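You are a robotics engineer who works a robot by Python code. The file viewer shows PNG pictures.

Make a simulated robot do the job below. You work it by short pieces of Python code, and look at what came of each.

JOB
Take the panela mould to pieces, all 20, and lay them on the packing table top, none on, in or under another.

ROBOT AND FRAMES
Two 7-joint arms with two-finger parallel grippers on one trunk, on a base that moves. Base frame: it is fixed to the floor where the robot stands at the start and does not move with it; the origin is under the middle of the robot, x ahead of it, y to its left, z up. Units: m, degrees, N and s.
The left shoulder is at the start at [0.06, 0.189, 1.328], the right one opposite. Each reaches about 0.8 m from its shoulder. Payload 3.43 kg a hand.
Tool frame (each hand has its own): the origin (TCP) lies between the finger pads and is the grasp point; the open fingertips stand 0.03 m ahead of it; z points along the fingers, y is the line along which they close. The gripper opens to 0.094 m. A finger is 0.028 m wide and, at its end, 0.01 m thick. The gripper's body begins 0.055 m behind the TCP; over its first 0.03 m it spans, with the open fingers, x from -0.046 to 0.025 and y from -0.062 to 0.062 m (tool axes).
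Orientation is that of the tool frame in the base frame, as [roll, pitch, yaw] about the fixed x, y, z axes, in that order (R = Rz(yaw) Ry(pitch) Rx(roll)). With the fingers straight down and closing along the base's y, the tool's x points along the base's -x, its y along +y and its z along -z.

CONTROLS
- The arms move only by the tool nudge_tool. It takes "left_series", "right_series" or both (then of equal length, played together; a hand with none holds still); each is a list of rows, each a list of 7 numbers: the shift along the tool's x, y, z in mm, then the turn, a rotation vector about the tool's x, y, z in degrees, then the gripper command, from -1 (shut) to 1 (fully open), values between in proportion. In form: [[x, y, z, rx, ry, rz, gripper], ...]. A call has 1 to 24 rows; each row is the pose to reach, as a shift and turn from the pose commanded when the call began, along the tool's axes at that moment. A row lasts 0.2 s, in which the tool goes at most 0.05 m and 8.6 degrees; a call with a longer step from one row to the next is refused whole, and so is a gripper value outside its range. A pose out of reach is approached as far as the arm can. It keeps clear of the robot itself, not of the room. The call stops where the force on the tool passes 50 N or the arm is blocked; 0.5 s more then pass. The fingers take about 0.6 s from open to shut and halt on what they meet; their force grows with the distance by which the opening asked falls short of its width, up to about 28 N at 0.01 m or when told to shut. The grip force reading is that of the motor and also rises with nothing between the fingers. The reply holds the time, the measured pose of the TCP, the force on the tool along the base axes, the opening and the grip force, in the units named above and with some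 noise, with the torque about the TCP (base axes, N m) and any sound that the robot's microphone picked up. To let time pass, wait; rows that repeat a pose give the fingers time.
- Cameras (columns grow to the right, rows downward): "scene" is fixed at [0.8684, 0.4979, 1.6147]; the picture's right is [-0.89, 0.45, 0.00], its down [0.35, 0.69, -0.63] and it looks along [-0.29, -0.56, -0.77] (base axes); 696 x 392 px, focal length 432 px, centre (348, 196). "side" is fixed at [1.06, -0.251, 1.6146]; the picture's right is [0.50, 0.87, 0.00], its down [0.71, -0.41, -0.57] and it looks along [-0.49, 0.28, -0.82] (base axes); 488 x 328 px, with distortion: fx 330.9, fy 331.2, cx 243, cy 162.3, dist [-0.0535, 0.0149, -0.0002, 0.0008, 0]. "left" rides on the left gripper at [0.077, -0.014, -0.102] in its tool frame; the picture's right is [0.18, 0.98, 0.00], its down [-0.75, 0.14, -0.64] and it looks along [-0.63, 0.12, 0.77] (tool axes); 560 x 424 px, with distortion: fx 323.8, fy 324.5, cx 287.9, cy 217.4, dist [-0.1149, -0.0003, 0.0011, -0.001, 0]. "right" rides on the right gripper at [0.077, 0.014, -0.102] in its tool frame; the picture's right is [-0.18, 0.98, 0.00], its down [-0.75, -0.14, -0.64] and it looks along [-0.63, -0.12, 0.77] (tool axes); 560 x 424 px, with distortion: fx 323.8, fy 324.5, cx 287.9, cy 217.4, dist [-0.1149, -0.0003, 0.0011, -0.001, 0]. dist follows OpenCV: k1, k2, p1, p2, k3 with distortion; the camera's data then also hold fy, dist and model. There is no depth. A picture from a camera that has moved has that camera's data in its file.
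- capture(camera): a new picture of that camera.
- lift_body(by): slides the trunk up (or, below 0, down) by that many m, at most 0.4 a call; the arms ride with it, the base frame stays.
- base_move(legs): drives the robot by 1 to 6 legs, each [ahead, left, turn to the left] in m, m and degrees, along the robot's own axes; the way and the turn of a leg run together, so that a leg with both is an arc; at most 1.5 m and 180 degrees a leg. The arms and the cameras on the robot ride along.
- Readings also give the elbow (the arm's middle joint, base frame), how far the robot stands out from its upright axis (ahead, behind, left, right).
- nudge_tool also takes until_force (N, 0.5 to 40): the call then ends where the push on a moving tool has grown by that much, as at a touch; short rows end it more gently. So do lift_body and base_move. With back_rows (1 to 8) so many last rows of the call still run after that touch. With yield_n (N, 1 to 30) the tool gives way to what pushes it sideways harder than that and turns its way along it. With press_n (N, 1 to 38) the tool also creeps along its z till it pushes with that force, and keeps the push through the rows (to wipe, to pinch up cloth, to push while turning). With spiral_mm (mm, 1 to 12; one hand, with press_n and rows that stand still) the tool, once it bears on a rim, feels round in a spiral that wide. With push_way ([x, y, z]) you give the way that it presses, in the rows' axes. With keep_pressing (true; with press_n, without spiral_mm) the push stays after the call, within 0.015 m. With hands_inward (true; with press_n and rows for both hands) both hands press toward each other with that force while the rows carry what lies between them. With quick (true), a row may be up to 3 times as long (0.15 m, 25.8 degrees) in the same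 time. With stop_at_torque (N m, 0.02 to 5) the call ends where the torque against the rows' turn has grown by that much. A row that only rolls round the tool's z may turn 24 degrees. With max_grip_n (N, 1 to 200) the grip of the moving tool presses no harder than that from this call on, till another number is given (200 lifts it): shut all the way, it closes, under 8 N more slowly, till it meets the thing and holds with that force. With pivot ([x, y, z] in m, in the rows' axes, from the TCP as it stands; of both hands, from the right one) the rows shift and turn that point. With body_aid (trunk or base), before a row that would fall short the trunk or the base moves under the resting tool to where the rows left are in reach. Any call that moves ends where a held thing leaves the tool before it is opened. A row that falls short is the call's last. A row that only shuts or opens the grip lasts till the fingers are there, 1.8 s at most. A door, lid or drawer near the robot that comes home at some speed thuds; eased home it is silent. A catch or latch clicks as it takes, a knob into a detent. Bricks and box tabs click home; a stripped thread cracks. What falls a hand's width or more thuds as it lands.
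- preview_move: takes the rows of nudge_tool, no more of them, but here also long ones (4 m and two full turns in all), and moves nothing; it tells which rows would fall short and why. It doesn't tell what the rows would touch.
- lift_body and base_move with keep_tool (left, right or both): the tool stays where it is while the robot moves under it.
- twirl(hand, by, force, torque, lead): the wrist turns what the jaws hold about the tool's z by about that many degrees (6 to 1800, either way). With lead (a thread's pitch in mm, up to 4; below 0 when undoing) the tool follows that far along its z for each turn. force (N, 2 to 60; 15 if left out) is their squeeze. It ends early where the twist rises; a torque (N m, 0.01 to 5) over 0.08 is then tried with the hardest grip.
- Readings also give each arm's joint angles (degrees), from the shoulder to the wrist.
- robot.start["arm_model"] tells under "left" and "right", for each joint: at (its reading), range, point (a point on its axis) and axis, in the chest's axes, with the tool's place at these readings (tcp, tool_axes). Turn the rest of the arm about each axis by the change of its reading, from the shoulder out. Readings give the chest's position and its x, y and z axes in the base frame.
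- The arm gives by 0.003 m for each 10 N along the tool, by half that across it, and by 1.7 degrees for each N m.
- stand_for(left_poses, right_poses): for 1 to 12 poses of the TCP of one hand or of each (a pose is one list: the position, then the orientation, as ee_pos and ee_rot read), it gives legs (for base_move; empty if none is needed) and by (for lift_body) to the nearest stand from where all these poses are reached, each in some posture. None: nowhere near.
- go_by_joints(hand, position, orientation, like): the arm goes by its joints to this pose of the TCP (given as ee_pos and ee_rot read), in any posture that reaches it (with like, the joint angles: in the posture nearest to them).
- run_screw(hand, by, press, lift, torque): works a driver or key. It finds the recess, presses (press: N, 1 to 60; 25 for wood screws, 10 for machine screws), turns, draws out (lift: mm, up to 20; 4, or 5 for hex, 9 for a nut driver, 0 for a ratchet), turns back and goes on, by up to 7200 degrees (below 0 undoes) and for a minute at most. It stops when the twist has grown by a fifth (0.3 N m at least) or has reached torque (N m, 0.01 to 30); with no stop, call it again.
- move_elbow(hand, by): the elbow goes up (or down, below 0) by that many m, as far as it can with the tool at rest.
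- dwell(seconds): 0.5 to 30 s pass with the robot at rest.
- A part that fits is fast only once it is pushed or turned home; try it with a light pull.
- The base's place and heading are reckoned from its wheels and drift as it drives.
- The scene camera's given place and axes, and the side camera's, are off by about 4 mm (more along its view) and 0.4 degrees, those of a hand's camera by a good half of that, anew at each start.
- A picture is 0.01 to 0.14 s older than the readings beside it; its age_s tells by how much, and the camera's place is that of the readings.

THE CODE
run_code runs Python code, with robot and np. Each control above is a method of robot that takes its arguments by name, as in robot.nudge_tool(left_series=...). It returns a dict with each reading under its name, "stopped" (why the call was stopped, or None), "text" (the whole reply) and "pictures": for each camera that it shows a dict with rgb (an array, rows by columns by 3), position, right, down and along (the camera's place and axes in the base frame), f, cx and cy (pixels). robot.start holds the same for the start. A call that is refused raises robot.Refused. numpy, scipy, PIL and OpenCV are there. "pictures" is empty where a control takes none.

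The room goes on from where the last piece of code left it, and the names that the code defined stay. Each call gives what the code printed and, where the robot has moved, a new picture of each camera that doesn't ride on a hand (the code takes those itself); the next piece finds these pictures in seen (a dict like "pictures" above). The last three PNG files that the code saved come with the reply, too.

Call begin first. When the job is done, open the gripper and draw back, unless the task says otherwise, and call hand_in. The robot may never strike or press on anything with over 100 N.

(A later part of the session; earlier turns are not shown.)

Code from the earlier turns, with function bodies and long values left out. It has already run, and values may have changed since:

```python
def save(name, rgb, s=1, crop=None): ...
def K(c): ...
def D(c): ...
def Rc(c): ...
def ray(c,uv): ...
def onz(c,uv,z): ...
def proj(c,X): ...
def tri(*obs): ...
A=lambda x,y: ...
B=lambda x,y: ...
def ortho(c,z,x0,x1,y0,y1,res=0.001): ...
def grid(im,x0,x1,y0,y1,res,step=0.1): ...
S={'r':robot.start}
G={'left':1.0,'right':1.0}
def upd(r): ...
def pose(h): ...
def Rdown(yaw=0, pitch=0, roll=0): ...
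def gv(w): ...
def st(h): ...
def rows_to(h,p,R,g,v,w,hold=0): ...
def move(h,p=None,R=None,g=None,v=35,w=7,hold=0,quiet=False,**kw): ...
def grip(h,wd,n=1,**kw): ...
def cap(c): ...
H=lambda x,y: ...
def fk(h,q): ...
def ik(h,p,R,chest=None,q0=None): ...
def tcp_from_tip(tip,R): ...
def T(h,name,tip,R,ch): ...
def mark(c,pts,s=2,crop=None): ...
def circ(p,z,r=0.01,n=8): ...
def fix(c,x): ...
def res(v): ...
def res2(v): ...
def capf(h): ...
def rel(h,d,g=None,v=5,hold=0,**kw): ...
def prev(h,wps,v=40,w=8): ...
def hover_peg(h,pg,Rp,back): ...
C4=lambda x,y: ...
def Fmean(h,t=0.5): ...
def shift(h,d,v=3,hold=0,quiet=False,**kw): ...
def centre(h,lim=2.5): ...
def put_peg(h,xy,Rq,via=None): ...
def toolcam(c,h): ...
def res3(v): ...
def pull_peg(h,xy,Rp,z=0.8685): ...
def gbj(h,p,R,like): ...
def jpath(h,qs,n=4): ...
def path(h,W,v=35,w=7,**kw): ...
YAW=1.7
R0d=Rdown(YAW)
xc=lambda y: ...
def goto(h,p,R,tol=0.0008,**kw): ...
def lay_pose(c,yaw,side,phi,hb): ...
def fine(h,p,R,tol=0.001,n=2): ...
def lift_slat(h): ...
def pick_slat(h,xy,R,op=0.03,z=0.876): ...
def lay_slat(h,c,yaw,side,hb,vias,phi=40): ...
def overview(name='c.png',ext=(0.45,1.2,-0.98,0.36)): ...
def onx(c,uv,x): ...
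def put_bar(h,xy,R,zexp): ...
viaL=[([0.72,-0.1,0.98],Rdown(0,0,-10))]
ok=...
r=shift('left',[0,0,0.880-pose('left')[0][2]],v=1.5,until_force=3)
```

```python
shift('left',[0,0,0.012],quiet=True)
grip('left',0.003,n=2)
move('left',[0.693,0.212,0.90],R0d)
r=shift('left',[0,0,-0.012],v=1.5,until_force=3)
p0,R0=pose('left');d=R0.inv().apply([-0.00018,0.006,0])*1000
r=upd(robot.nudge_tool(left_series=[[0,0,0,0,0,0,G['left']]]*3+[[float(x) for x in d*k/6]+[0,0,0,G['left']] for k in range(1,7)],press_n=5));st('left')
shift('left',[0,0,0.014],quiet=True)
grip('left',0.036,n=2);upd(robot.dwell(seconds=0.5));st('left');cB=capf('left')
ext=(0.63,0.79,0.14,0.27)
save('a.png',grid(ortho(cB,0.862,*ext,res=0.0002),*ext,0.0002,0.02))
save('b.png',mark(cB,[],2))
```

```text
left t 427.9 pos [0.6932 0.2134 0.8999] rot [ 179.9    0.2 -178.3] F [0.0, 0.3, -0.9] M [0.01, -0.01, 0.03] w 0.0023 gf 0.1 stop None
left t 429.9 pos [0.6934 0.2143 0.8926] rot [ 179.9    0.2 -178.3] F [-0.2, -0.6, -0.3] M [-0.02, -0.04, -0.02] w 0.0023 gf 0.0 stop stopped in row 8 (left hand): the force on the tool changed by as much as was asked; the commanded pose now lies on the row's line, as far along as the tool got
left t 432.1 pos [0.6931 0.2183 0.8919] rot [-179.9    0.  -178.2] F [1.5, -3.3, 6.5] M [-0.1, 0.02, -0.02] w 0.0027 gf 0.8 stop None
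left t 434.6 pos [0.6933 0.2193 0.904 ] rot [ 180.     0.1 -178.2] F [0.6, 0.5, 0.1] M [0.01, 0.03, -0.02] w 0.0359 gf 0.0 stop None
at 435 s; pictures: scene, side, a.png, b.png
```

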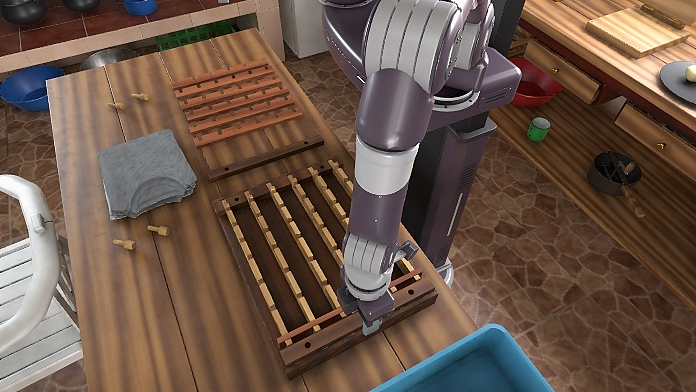

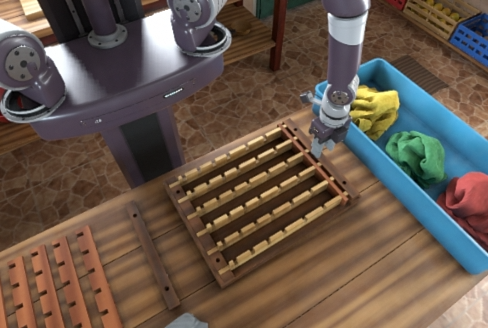

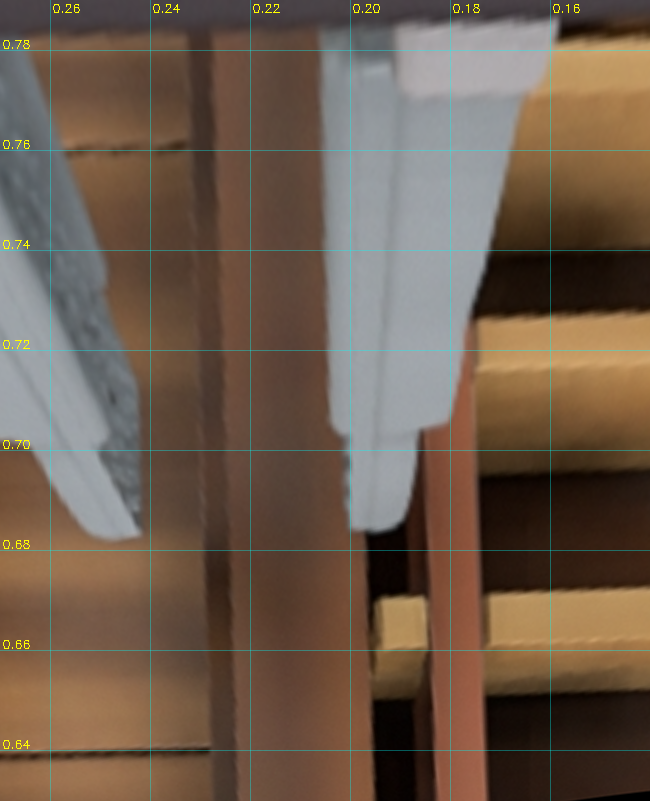

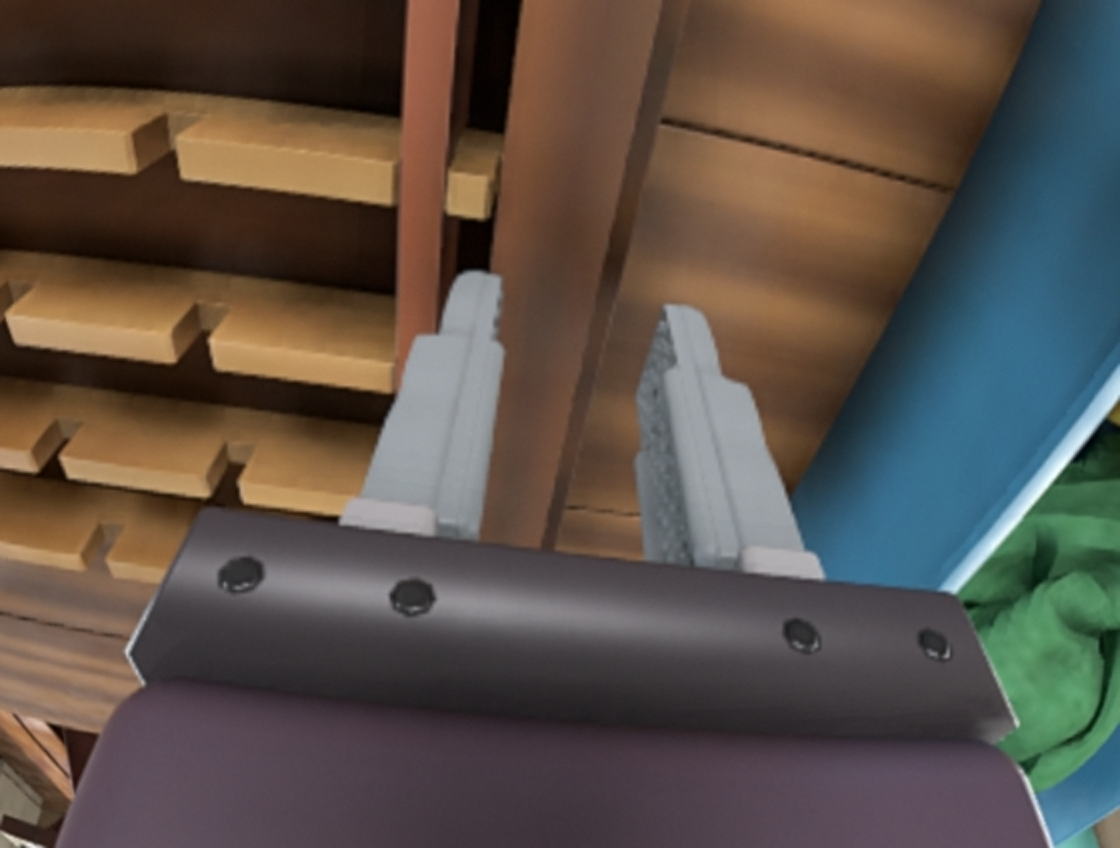

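```python
shift('left',[0,0,0.03],v=10,quiet=True)
grip('left',0.002,n=2)
Rw=Rdown(YAW,0,38);print(Rw.apply([0,0,1]))
corner=np.array([0.693,0.191,0.868])
pw=corner-Rw.apply([0,-0.011,0.03]);print(pw)
r=prev('left',[(pw+[0,0,0.04],Rw),(pw-[0,0,0.01],Rw)])
if 'every row' in r['text']:
    move('left',pw+[0,0,0.04],Rw);move('left',pw,Rw,v=10,quiet=True);fine('left',pw,Rw)
    r=shift('left',[0,0,-0.014],v=1.5,until_force=2.5)
    p,R=pose('left');print('corner',p+R.apply([0,-0.011,0.03]))
    save('a.png',mark(capf('left'),[],2))
```

```text
[-0.0183  0.6154 -0.788 ]
[0.6933 0.1812 0.8984]
every row is in reach
left t 438.2 pos [0.6927 0.1798 0.9407] rot [ 142.1    0.  -178.2] F [0.8, -0.6, 0.3] M [-0.03, 0.01, 0.0] w 0.0021 gf 0.0 stop None
left t 443.6 pos [0.6941 0.1814 0.8875] rot [ 141.9   -0.2 -178.1] F [0.6, -0.6, 1.0] M [-0.01, -0.01, -0.01] w 0.002 gf 0.0 stop stopped in row 10 (left hand): the force on the tool changed by as much as was asked; the commanded pose now lies on the row's line, as far along as the tool got
corner [0.6937 0.1912 0.8571]
at 444 s; pictures: scene, side, a.png
```

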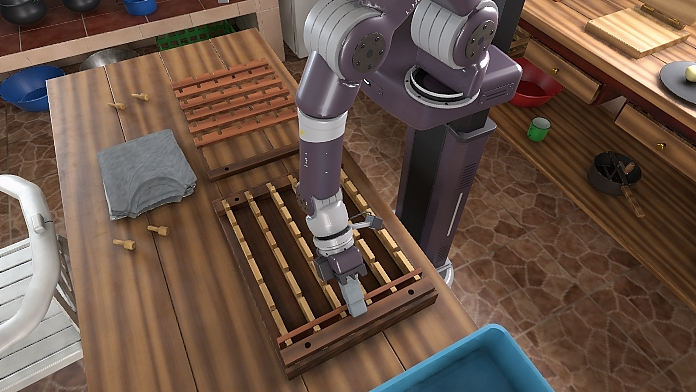

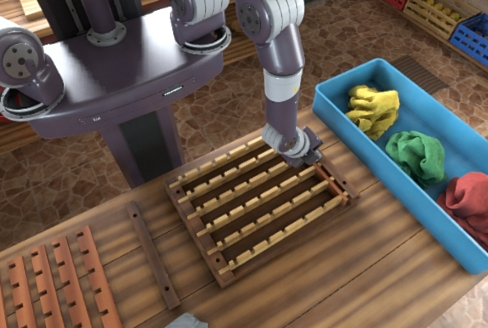

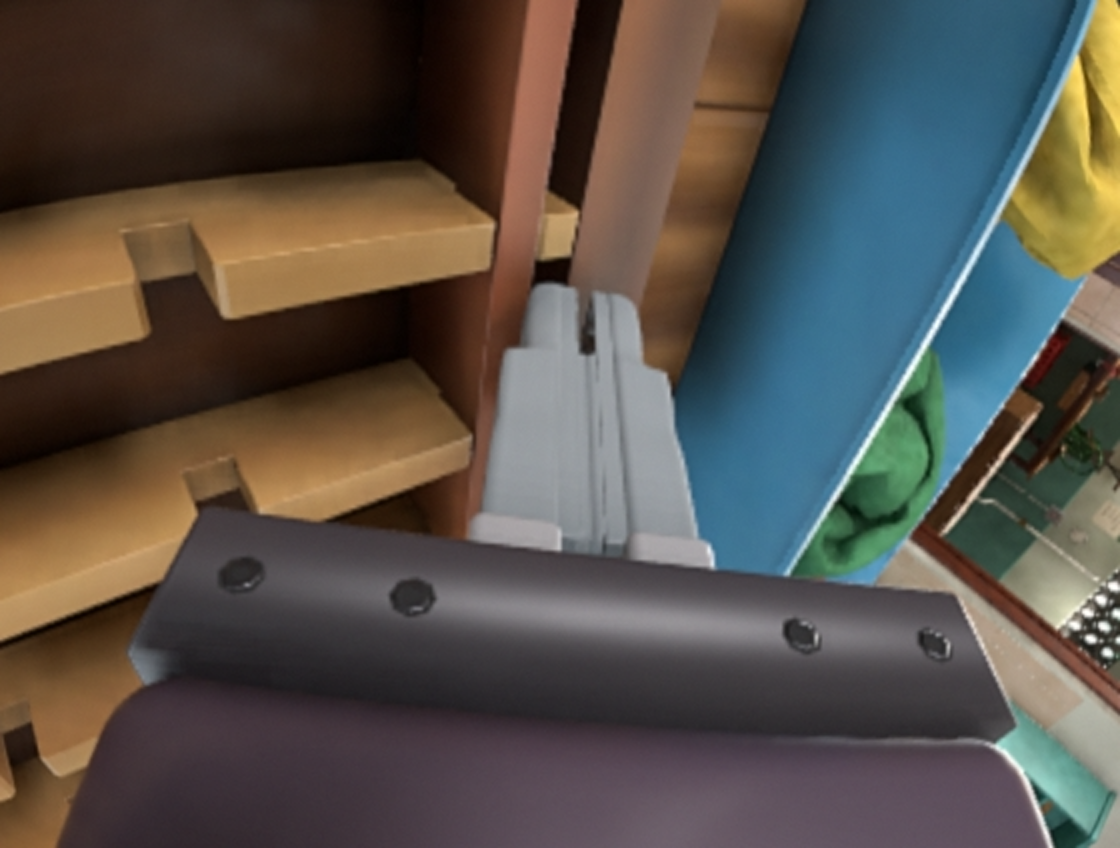

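```python
r=shift('left',[-0.0002,0.006,0],v=1,until_force=8)
save('b.png',mark(capf('left'),[],2))
shift('left',[0,0,0.04],v=8,quiet=True)
move('left',[0.693,0.216,0.94],R0d,g=gv(0.036),quiet=True)
p=[0.693,0.216,0.905];move('left',p,R0d,v=20,quiet=True);fine('left',p,R0d);upd(robot.dwell(seconds=0.5));st('left');cB=capf('left')
save('a.png',grid(ortho(cB,0.862,*ext,res=0.0002),*ext,0.0002,0.02))
```

```text
left t 445.2 pos [0.6946 0.1871 0.8884] rot [ 141.9   -0.2 -178.1] F [-0.5, -1.0, 1.9] M [-0.01, -0.03, -0.02] w 0.002 gf 0.0 stop None
left t 450.8 pos [0.6938 0.2152 0.904 ] rot [ 179.6   -0.2 -178.4] F [-0.3, 0.4, -1.2] M [0.02, 0.04, 0.01] w 0.0363 gf 0.1 stop None
at 451 s; pictures: scene, side, b.png, a.png
```

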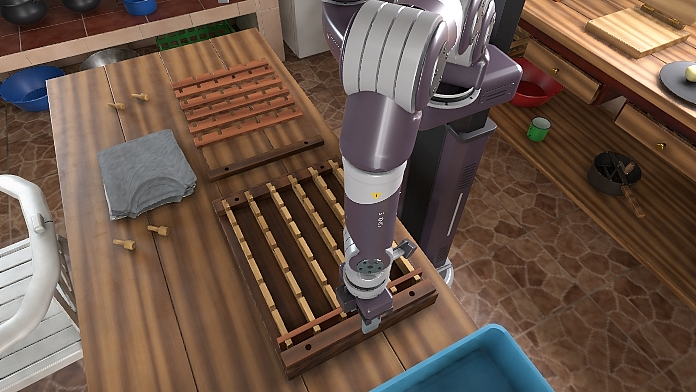

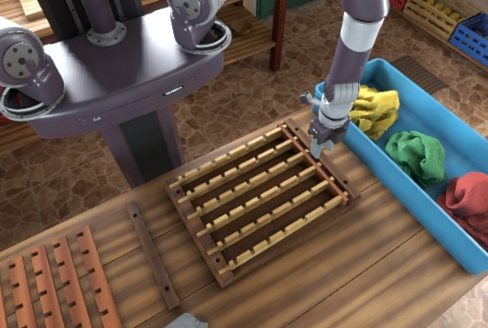

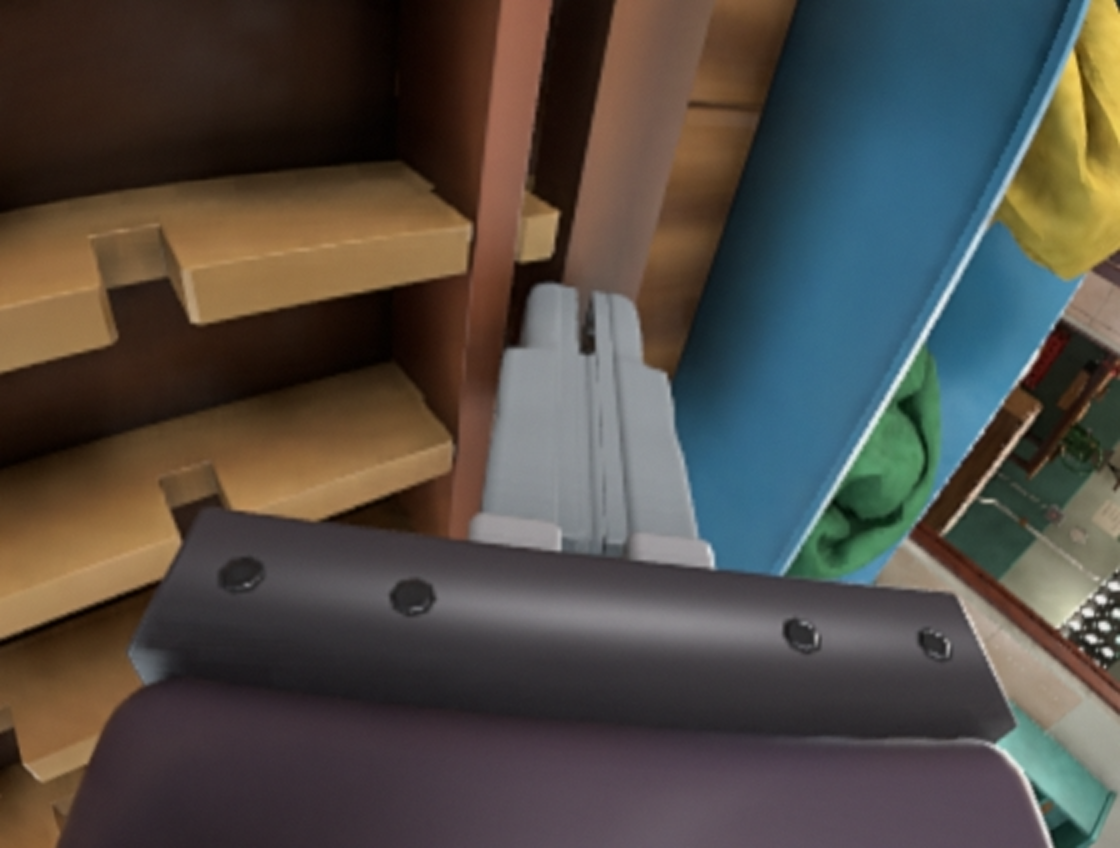

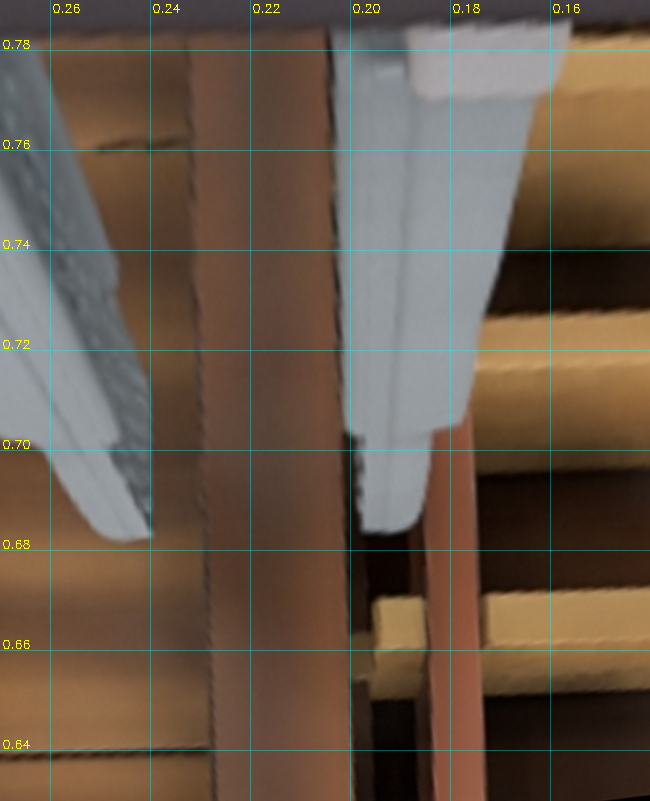

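```python
shift('left',[0,0.001,0],quiet=True)
r=shift('left',[0,0,0.880-pose('left')[0][2]],v=2,until_force=3)
save('a.png',mark(capf('left'),[],2));ok=False
if not r['stopped']:
    zg=pose('left')[0][2]
    grip('left',0);centre('left',2.0)
    r=shift('left',[0,0,0.02],v=2,until_force=8)
    if not r['stopped']: r=shift('left',[0,0,0.06],v=6,until_force=8)
    save('b.png',mark(capf('left'),[],2))
    if not r['stopped'] and S['r']['left_grip_width']>0.023:
        r=prev('left',[([0.72,0,0.98],Rdown(0)),([0.695,-0.248,0.95],Rdown(0)),([0.695,-0.248,0.83],Rdown(0))])
        if 'every row' in r['text']:
            move('left',[0.72,0,0.98],Rdown(0),quiet=True)
            ok=put_bar('left',(0.695,-0.248),Rdown(0),zg-0.0464)
print(ok);overview()
```

```text
left t 454.0 pos [0.6933 0.2182 0.8803] rot [ 179.6   -0.2 -178.4] F [0.5, -0.6, 0.0] M [0.02, 0.0, 0.0] w 0.0363 gf 0.0 stop None
  side force 0.7 [0.  0.7 0.3] w 0.026
left t 458.0 pos [0.6932 0.2174 0.901 ] rot [ 179.6   -0.3 -178.6] F [-0.3, -0.9, -0.5] M [0.03, 0.0, -0.03] w 0.026 gf 28.4 stop None
left t 460.8 pos [0.6935 0.2187 0.9606] rot [-180.    -0.1 -178.2] F [-0.8, -0.6, -0.7] M [0.01, 0.01, 0.0] w 0.026 gf 27.8 stop None
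every row is in reach
left t 465.5 pos [ 0.6941 -0.2497  0.9464] rot [ 179.8   -0.2 -179.9] F [-0.2, 0.1, -0.5] M [0.0, 0.01, 0.01] w 0.026 gf 28.1 stop None
  short by 0.004081666326391635
left t 470.8 pos [ 0.6942 -0.2483  0.8349] rot [180.   0. 180.] F [-0.4, 0.5, 0.2] M [-0.02, 0.23, 0.01] w 0.026 gf 28.0 stop stopped in row 10 (left hand): the force on the tool changed by as much as was asked; the commanded pose now lies on the row's line, as far along as the tool got
touch 0.0010000000000000009
left t 474.4 pos [ 0.695  -0.2497  0.9578] rot [180.   0. 180.] F [0.2, -0.2, 1.0] M [-0.04, -0.04, 0.0] w 0.0383 gf 0.0 stop None
True
at 474 s; pictures: scene, side, a.png, b.png, c.png
```

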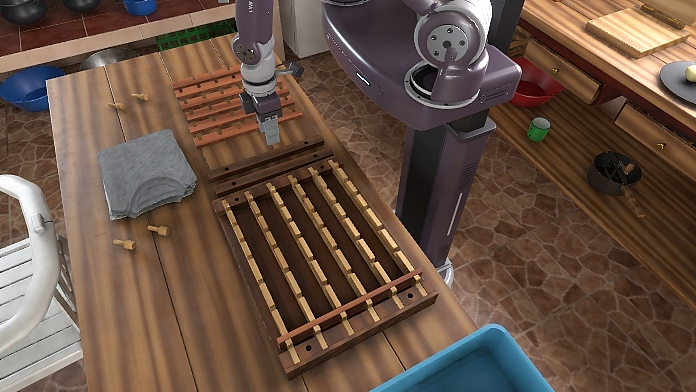

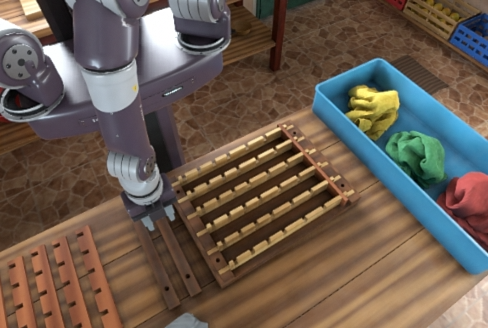

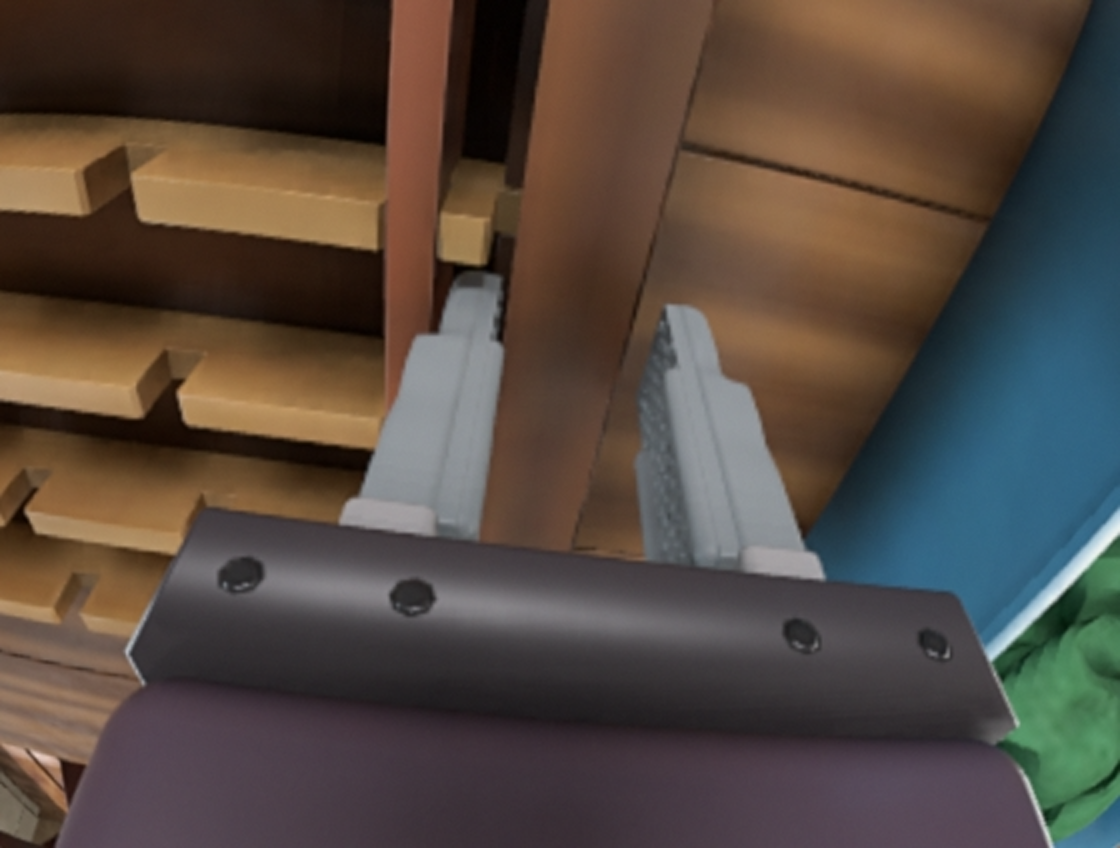

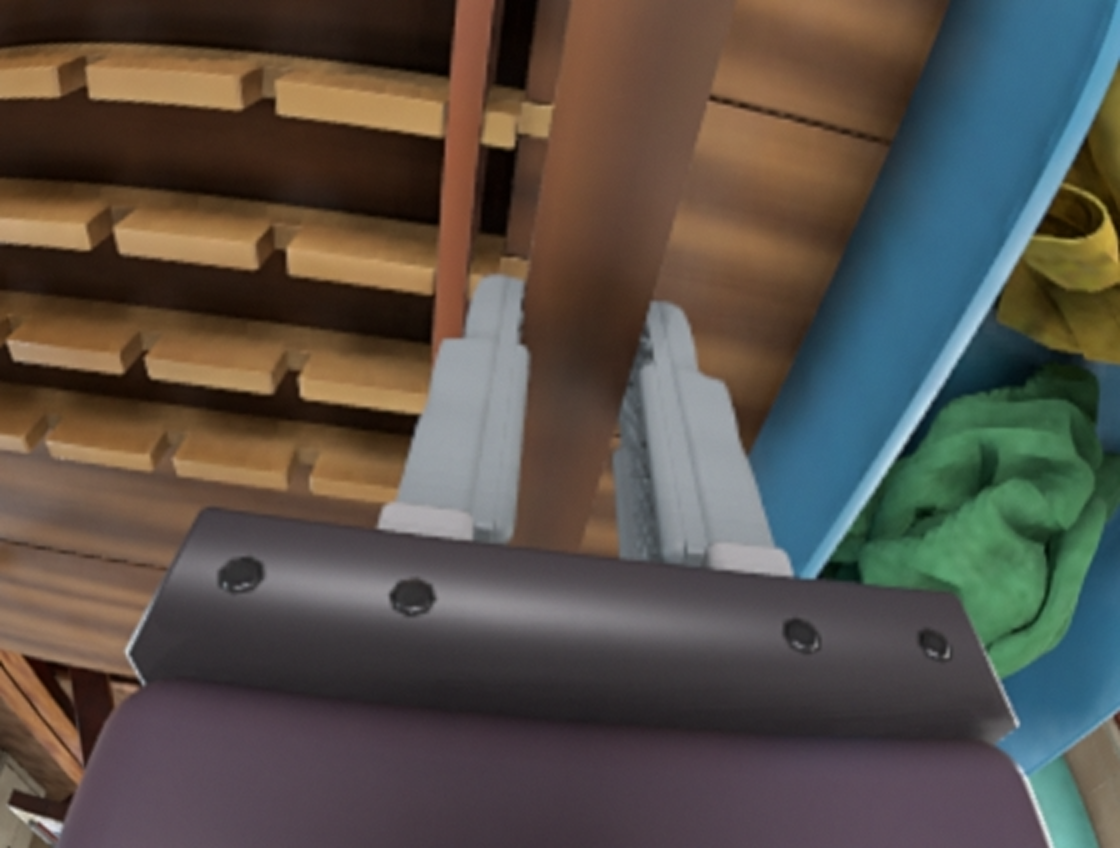

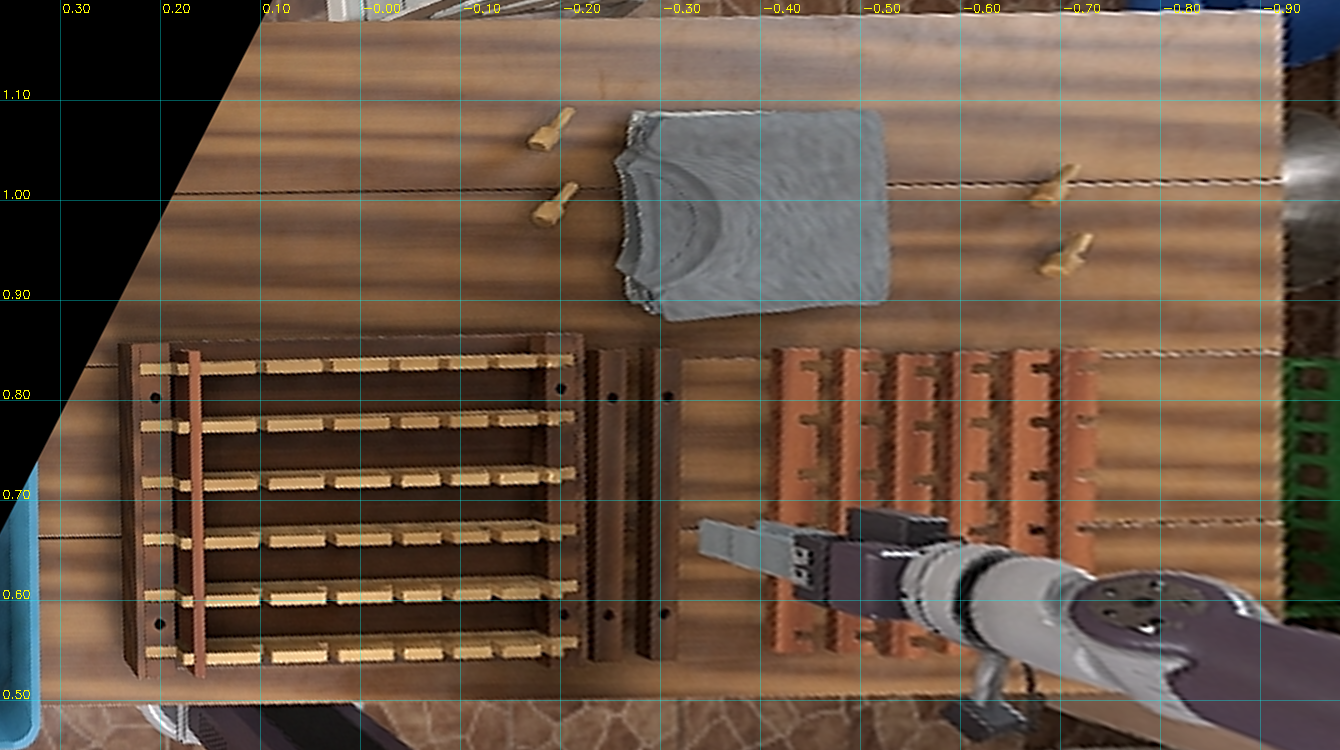

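```python
print(S['r']['left_joint angles'])
move('left',[0.70,0.1,1.0],R0d,quiet=True);print(S['r']['left_joint angles'])
hb=pick_slat('left',(0.693,0.180),R0d,op=0.024,z=0.878);print(hb)
if hb: print(lay_slat('left',(0.70,-0.381),0,1,hb,viaL))
overview()
```

```text
[-44.7, 47.2, 12.7, 108.2, -0.2, 11.9, 45.0]
[19.7, 32.0, 20.8, 124.4, 2.5, 2.7, -20.6]
left t 479.8 pos [0.6934 0.1808 0.9062] rot [ 179.9   -0.3 -178.1] F [0.0, 0.2, -0.3] M [0.0, 0.0, 0.03] w 0.0241 gf 0.1 stop None
left t 481.9 pos [0.6915 0.181  0.8789] rot [-179.9   -0.1 -178.1] F [0.0, -0.2, 0.5] M [0.02, 0.0, 0.0] w 0.0241 gf 0.0 stop None
  side force -1.6 [ 1.3 -1.6 -0.3] w 0.0092
  side force -3.6 [ 0.5 -3.6 -0.8] w 0.0092
  side force -1.6 [-0.1 -1.6 -0.5] w 0.0092
left t 488.3 pos [0.6936 0.1803 0.9054] rot [-180.    -0.1 -178. ] F [0.0, 0.6, -0.6] M [0.03, -0.02, 0.0] w 0.0092 gf 28.4 stop None
left t 491.2 pos [0.6931 0.1801 0.9656] rot [-180.    -0.1 -178. ] F [0.0, -0.1, -1.1] M [0.01, -0.02, 0.0] w 0.0092 gf 27.7 stop None
0.01990000000000003
every row is in reach
left t 500.2 pos [ 0.7006 -0.372   0.841 ] rot [-139.7   -0.1 -179.6] F [-0.7, 0.3, 0.5] M [0.0, -0.09, 0.03] w 0.0092 gf 28.1 stop stopped in row 11 (left hand): the force on the tool changed by as much as was asked; the commanded pose now lies on the row's line, as far along as the tool got
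touch offset [ 0.0006 -0.0017 -0.0004] [-42.9, 51.8, 76.9, 30.2, 106.2, 29.4, -57.5]
left t 507.2 pos [ 0.7007 -0.3111  0.9425] rot [-139.9   -0.1 -179.4] F [0.2, 0.6, 0.5] M [0.01, 0.0, 0.01] w 0.0171 gf 0.0 stop None
True
at 507 s; pictures: scene, side, a.png, c.png
```

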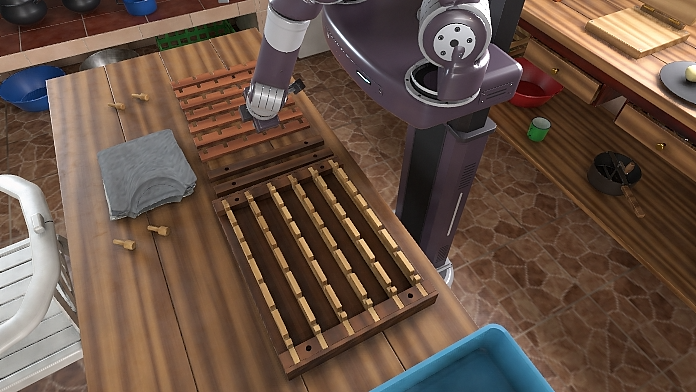

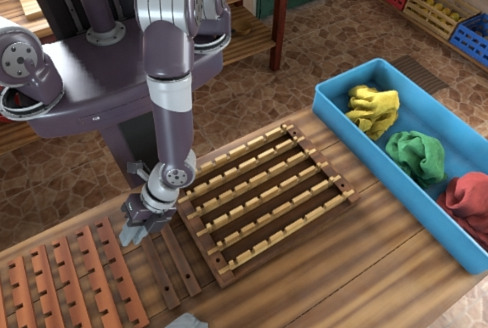

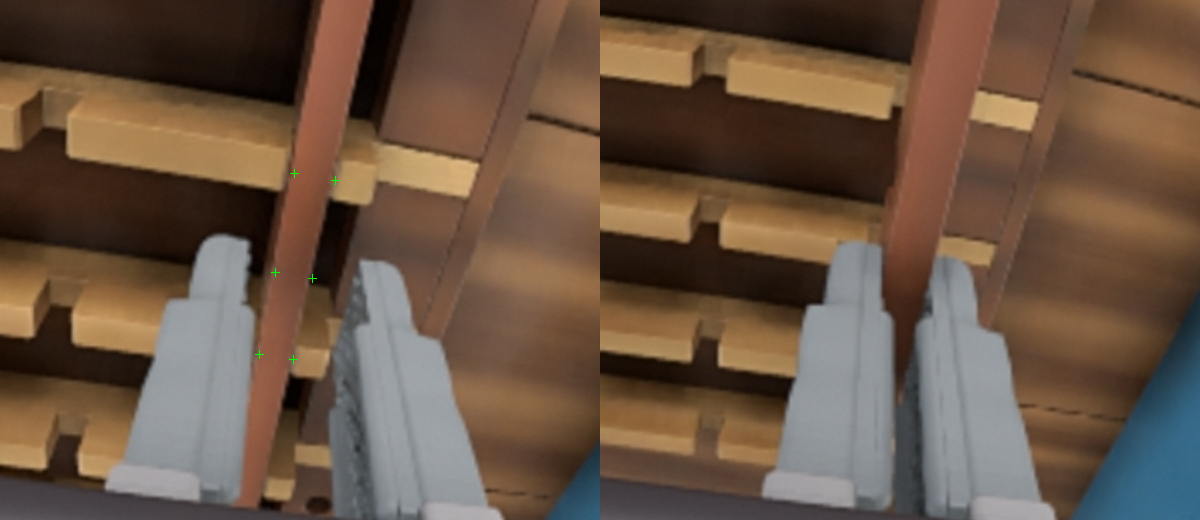

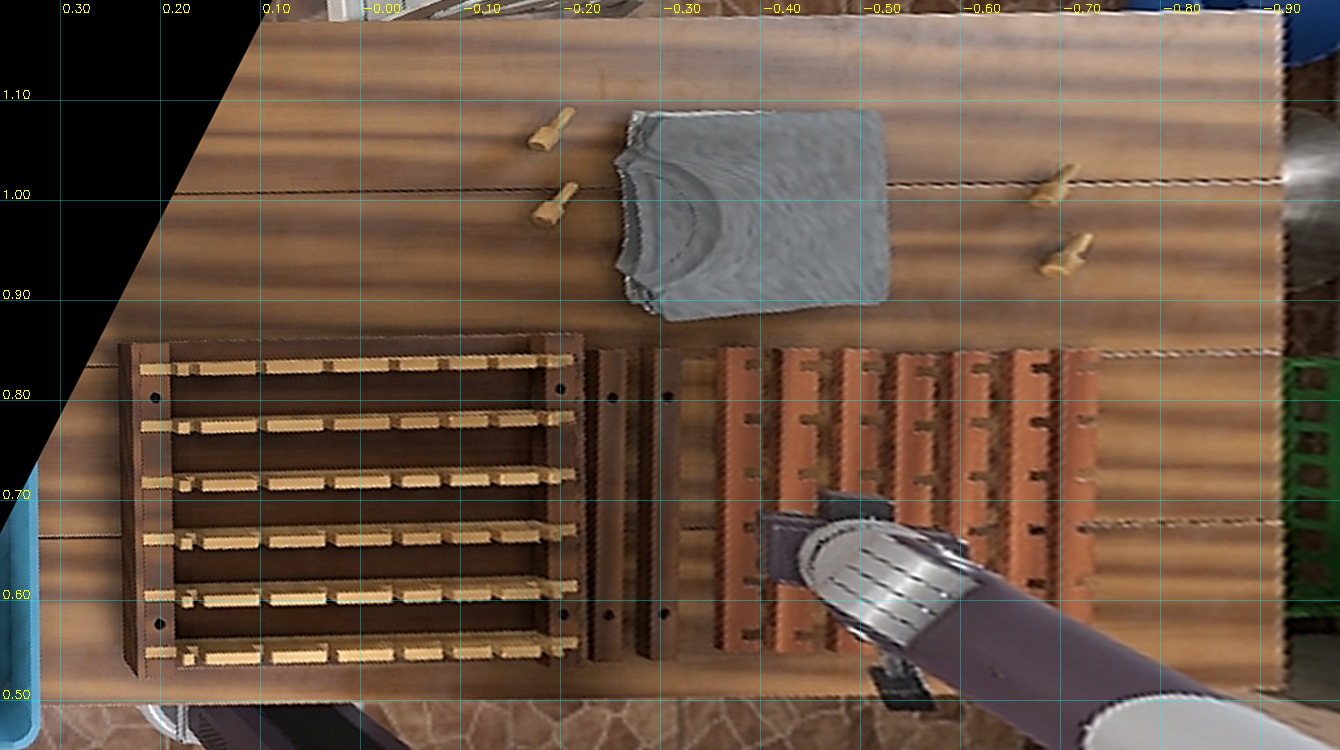

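```python
R90=Rdown(90+YAW)
move('left',[0.74,-0.1,1.0],Rdown(10,0,-10),quiet=True)
move('left',[0.78,0.02,1.0],R90,g=1);upd(robot.dwell(seconds=0.5));c=capf('left');print(S['r']['left_joint angles'])
ext=(0.60,0.92,-0.08,0.26)
save('a.png',grid(ortho(c,0.863,*ext,res=0.0004),*ext,0.0004,0.02))
p,R,s_=lay_pose((1.09,0.085),90,1,40,0.017);print(p,s_)
prev('left',[([0.835,0.018,0.876],R90),([0.835,0.018,0.96],R90),([0.92,0.06,0.96],Rdown(90,0,-25)),(p+[0,0,0.08],R),(p,R)])
```

```text
left t 512.6 pos [0.7801 0.02   1.0006] rot [179.7  -0.1 -88.1] F [-0.7, 0.3, -0.4] M [0.0, 0.0, -0.01] w 0.094 gf 0.1 stop None
[2.7, 46.9, -2.4, 123.7, 0.5, 12.0, 88.7]
[1.0811 0.085  0.8392] [-1.  0.  0.]
every row is in reach
at 513 s; pictures: scene, side, a.png
```

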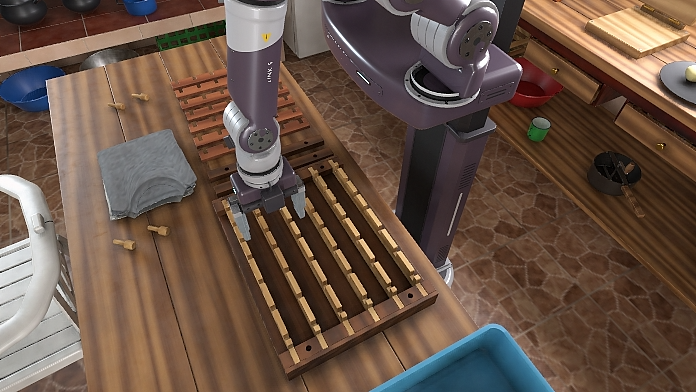

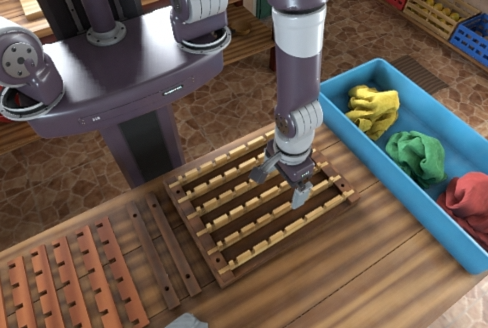

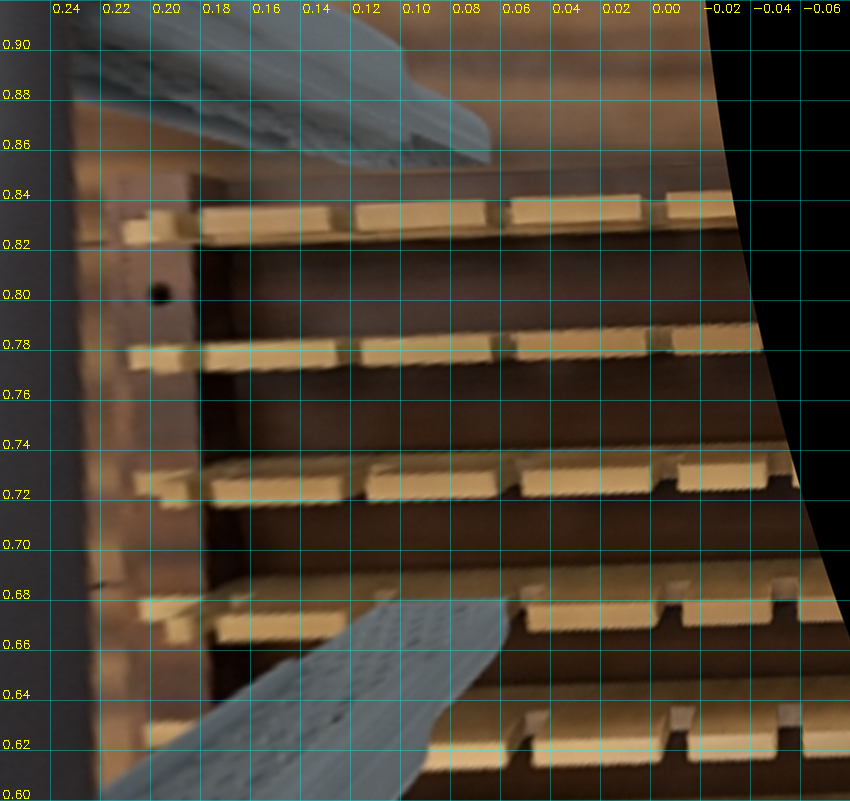

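```python
LX=[0.5655,0.620,0.674,0.728,0.7825,0.837]
ly=lambda x:0.022-(0.837-x)*0.03
hb=pick_slat('left',(LX[5],ly(LX[5])),R90);print(hb)
```

```text
left t 514.2 pos [0.8388 0.0186 0.952 ] rot [179.5   0.1 -88.2] F [0.5, 0.8, -0.4] M [-0.01, -0.02, 0.0] w 0.0303 gf 0.1 stop None
  short by 0.004335896677735771
left t 516.3 pos [0.8371 0.0219 0.9043] rot [179.6   0.1 -88.7] F [-0.2, -0.5, -0.7] M [-0.02, 0.01, 0.01] w 0.0303 gf 0.0 stop None
left t 518.5 pos [0.8369 0.0208 0.8769] rot [179.6   0.1 -88.6] F [0.4, 0.2, 0.0] M [0.0, 0.0, 0.01] w 0.0303 gf 0.1 stop None
  side force 5.0 [-5.   1.2  0.8] w 0.0092
  side force 2.4 [-2.4  0.6 -0.8] w 0.0092
  side force 3.1 [-3.1 -1.1  0. ] w 0.0092
  side force 4.1 [-4.1  0.2 -1.3] w 0.0092
  side force 1.1 [-1.1  0.4 -1.8] w 0.0092
left t 526.5 pos [0.8347 0.0224 0.9046] rot [179.6   0.3 -88.7] F [0.3, 0.0, -0.7] M [0.02, 0.03, 0.02] w 0.0092 gf 28.0 stop None
left t 529.5 pos [0.8329 0.0203 0.9628] rot [179.6   0.2 -88.7] F [-0.3, 0.1, -1.6] M [0.0, 0.03, 0.02] w 0.0092 gf 27.8 stop None
0.017900000000000027
at 530 s; pictures: scene, side, a.png
```

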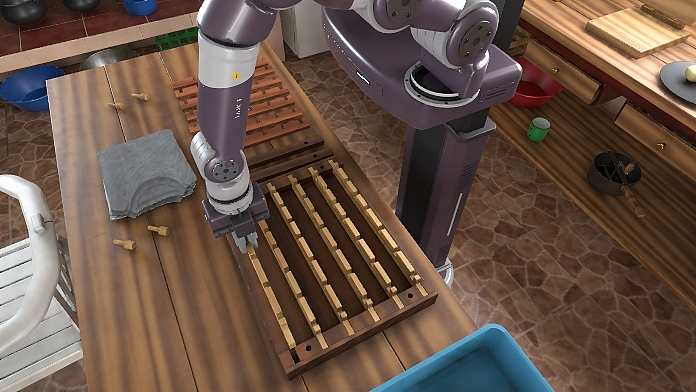

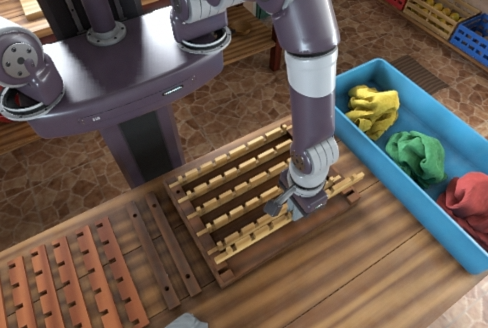

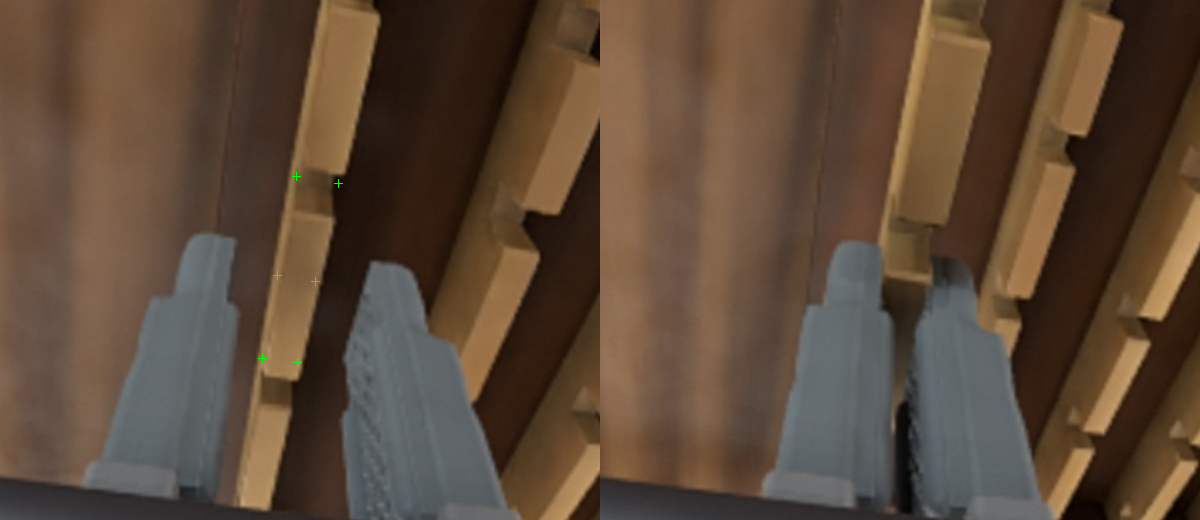

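```python
viaC=[([0.92,0.06,0.96],Rdown(90,0,-25))]
print(lay_slat('left',(1.09,0.085),90,1,hb,viaC))
save('a.png',mark(capf('left'),[],2))
def overview2(name='c.png',ext=(0.45,1.2,-0.3,0.45)):
    save(name,np.hstack([grid(ortho(cap(n),0.81,*ext,res=0.001),*ext,0.001) for n in ('scene','side')]))
overview2()
```

```text
every row is in reach
left t 530.8 pos [0.9218 0.0619 0.9636] rot [-155.    -0.2  -89.9] F [-0.1, 0.4, -1.4] M [-0.04, 0.06, -0.02] w 0.0092 gf 28.4 stop None
  short by 0.00445084261685358
left t 537.8 pos [1.0815 0.0834 0.839 ] rot [-139.9    0.2  -90. ] F [0.8, -0.1, 1.6] M [0.22, -0.06, 0.02] w 0.0092 gf 27.8 stop stopped in row 11 (left hand): the force on the tool changed by as much as was asked; the commanded pose now lies on the row's line, as far along as the tool got
touch offset [ 0.001  -0.0016 -0.0009] [8.9, 99.1, 5.7, 31.0, 53.2, 7.1, 30.1]
left t 544.7 pos [1.022  0.0843 0.9421] rot [-140.    -0.2  -90.1] F [0.6, -0.7, -0.6] M [-0.02, -0.01, 0.0] w 0.0173 gf 0.1 stop None
True
at 545 s; pictures: scene, side, a.png, c.png
```

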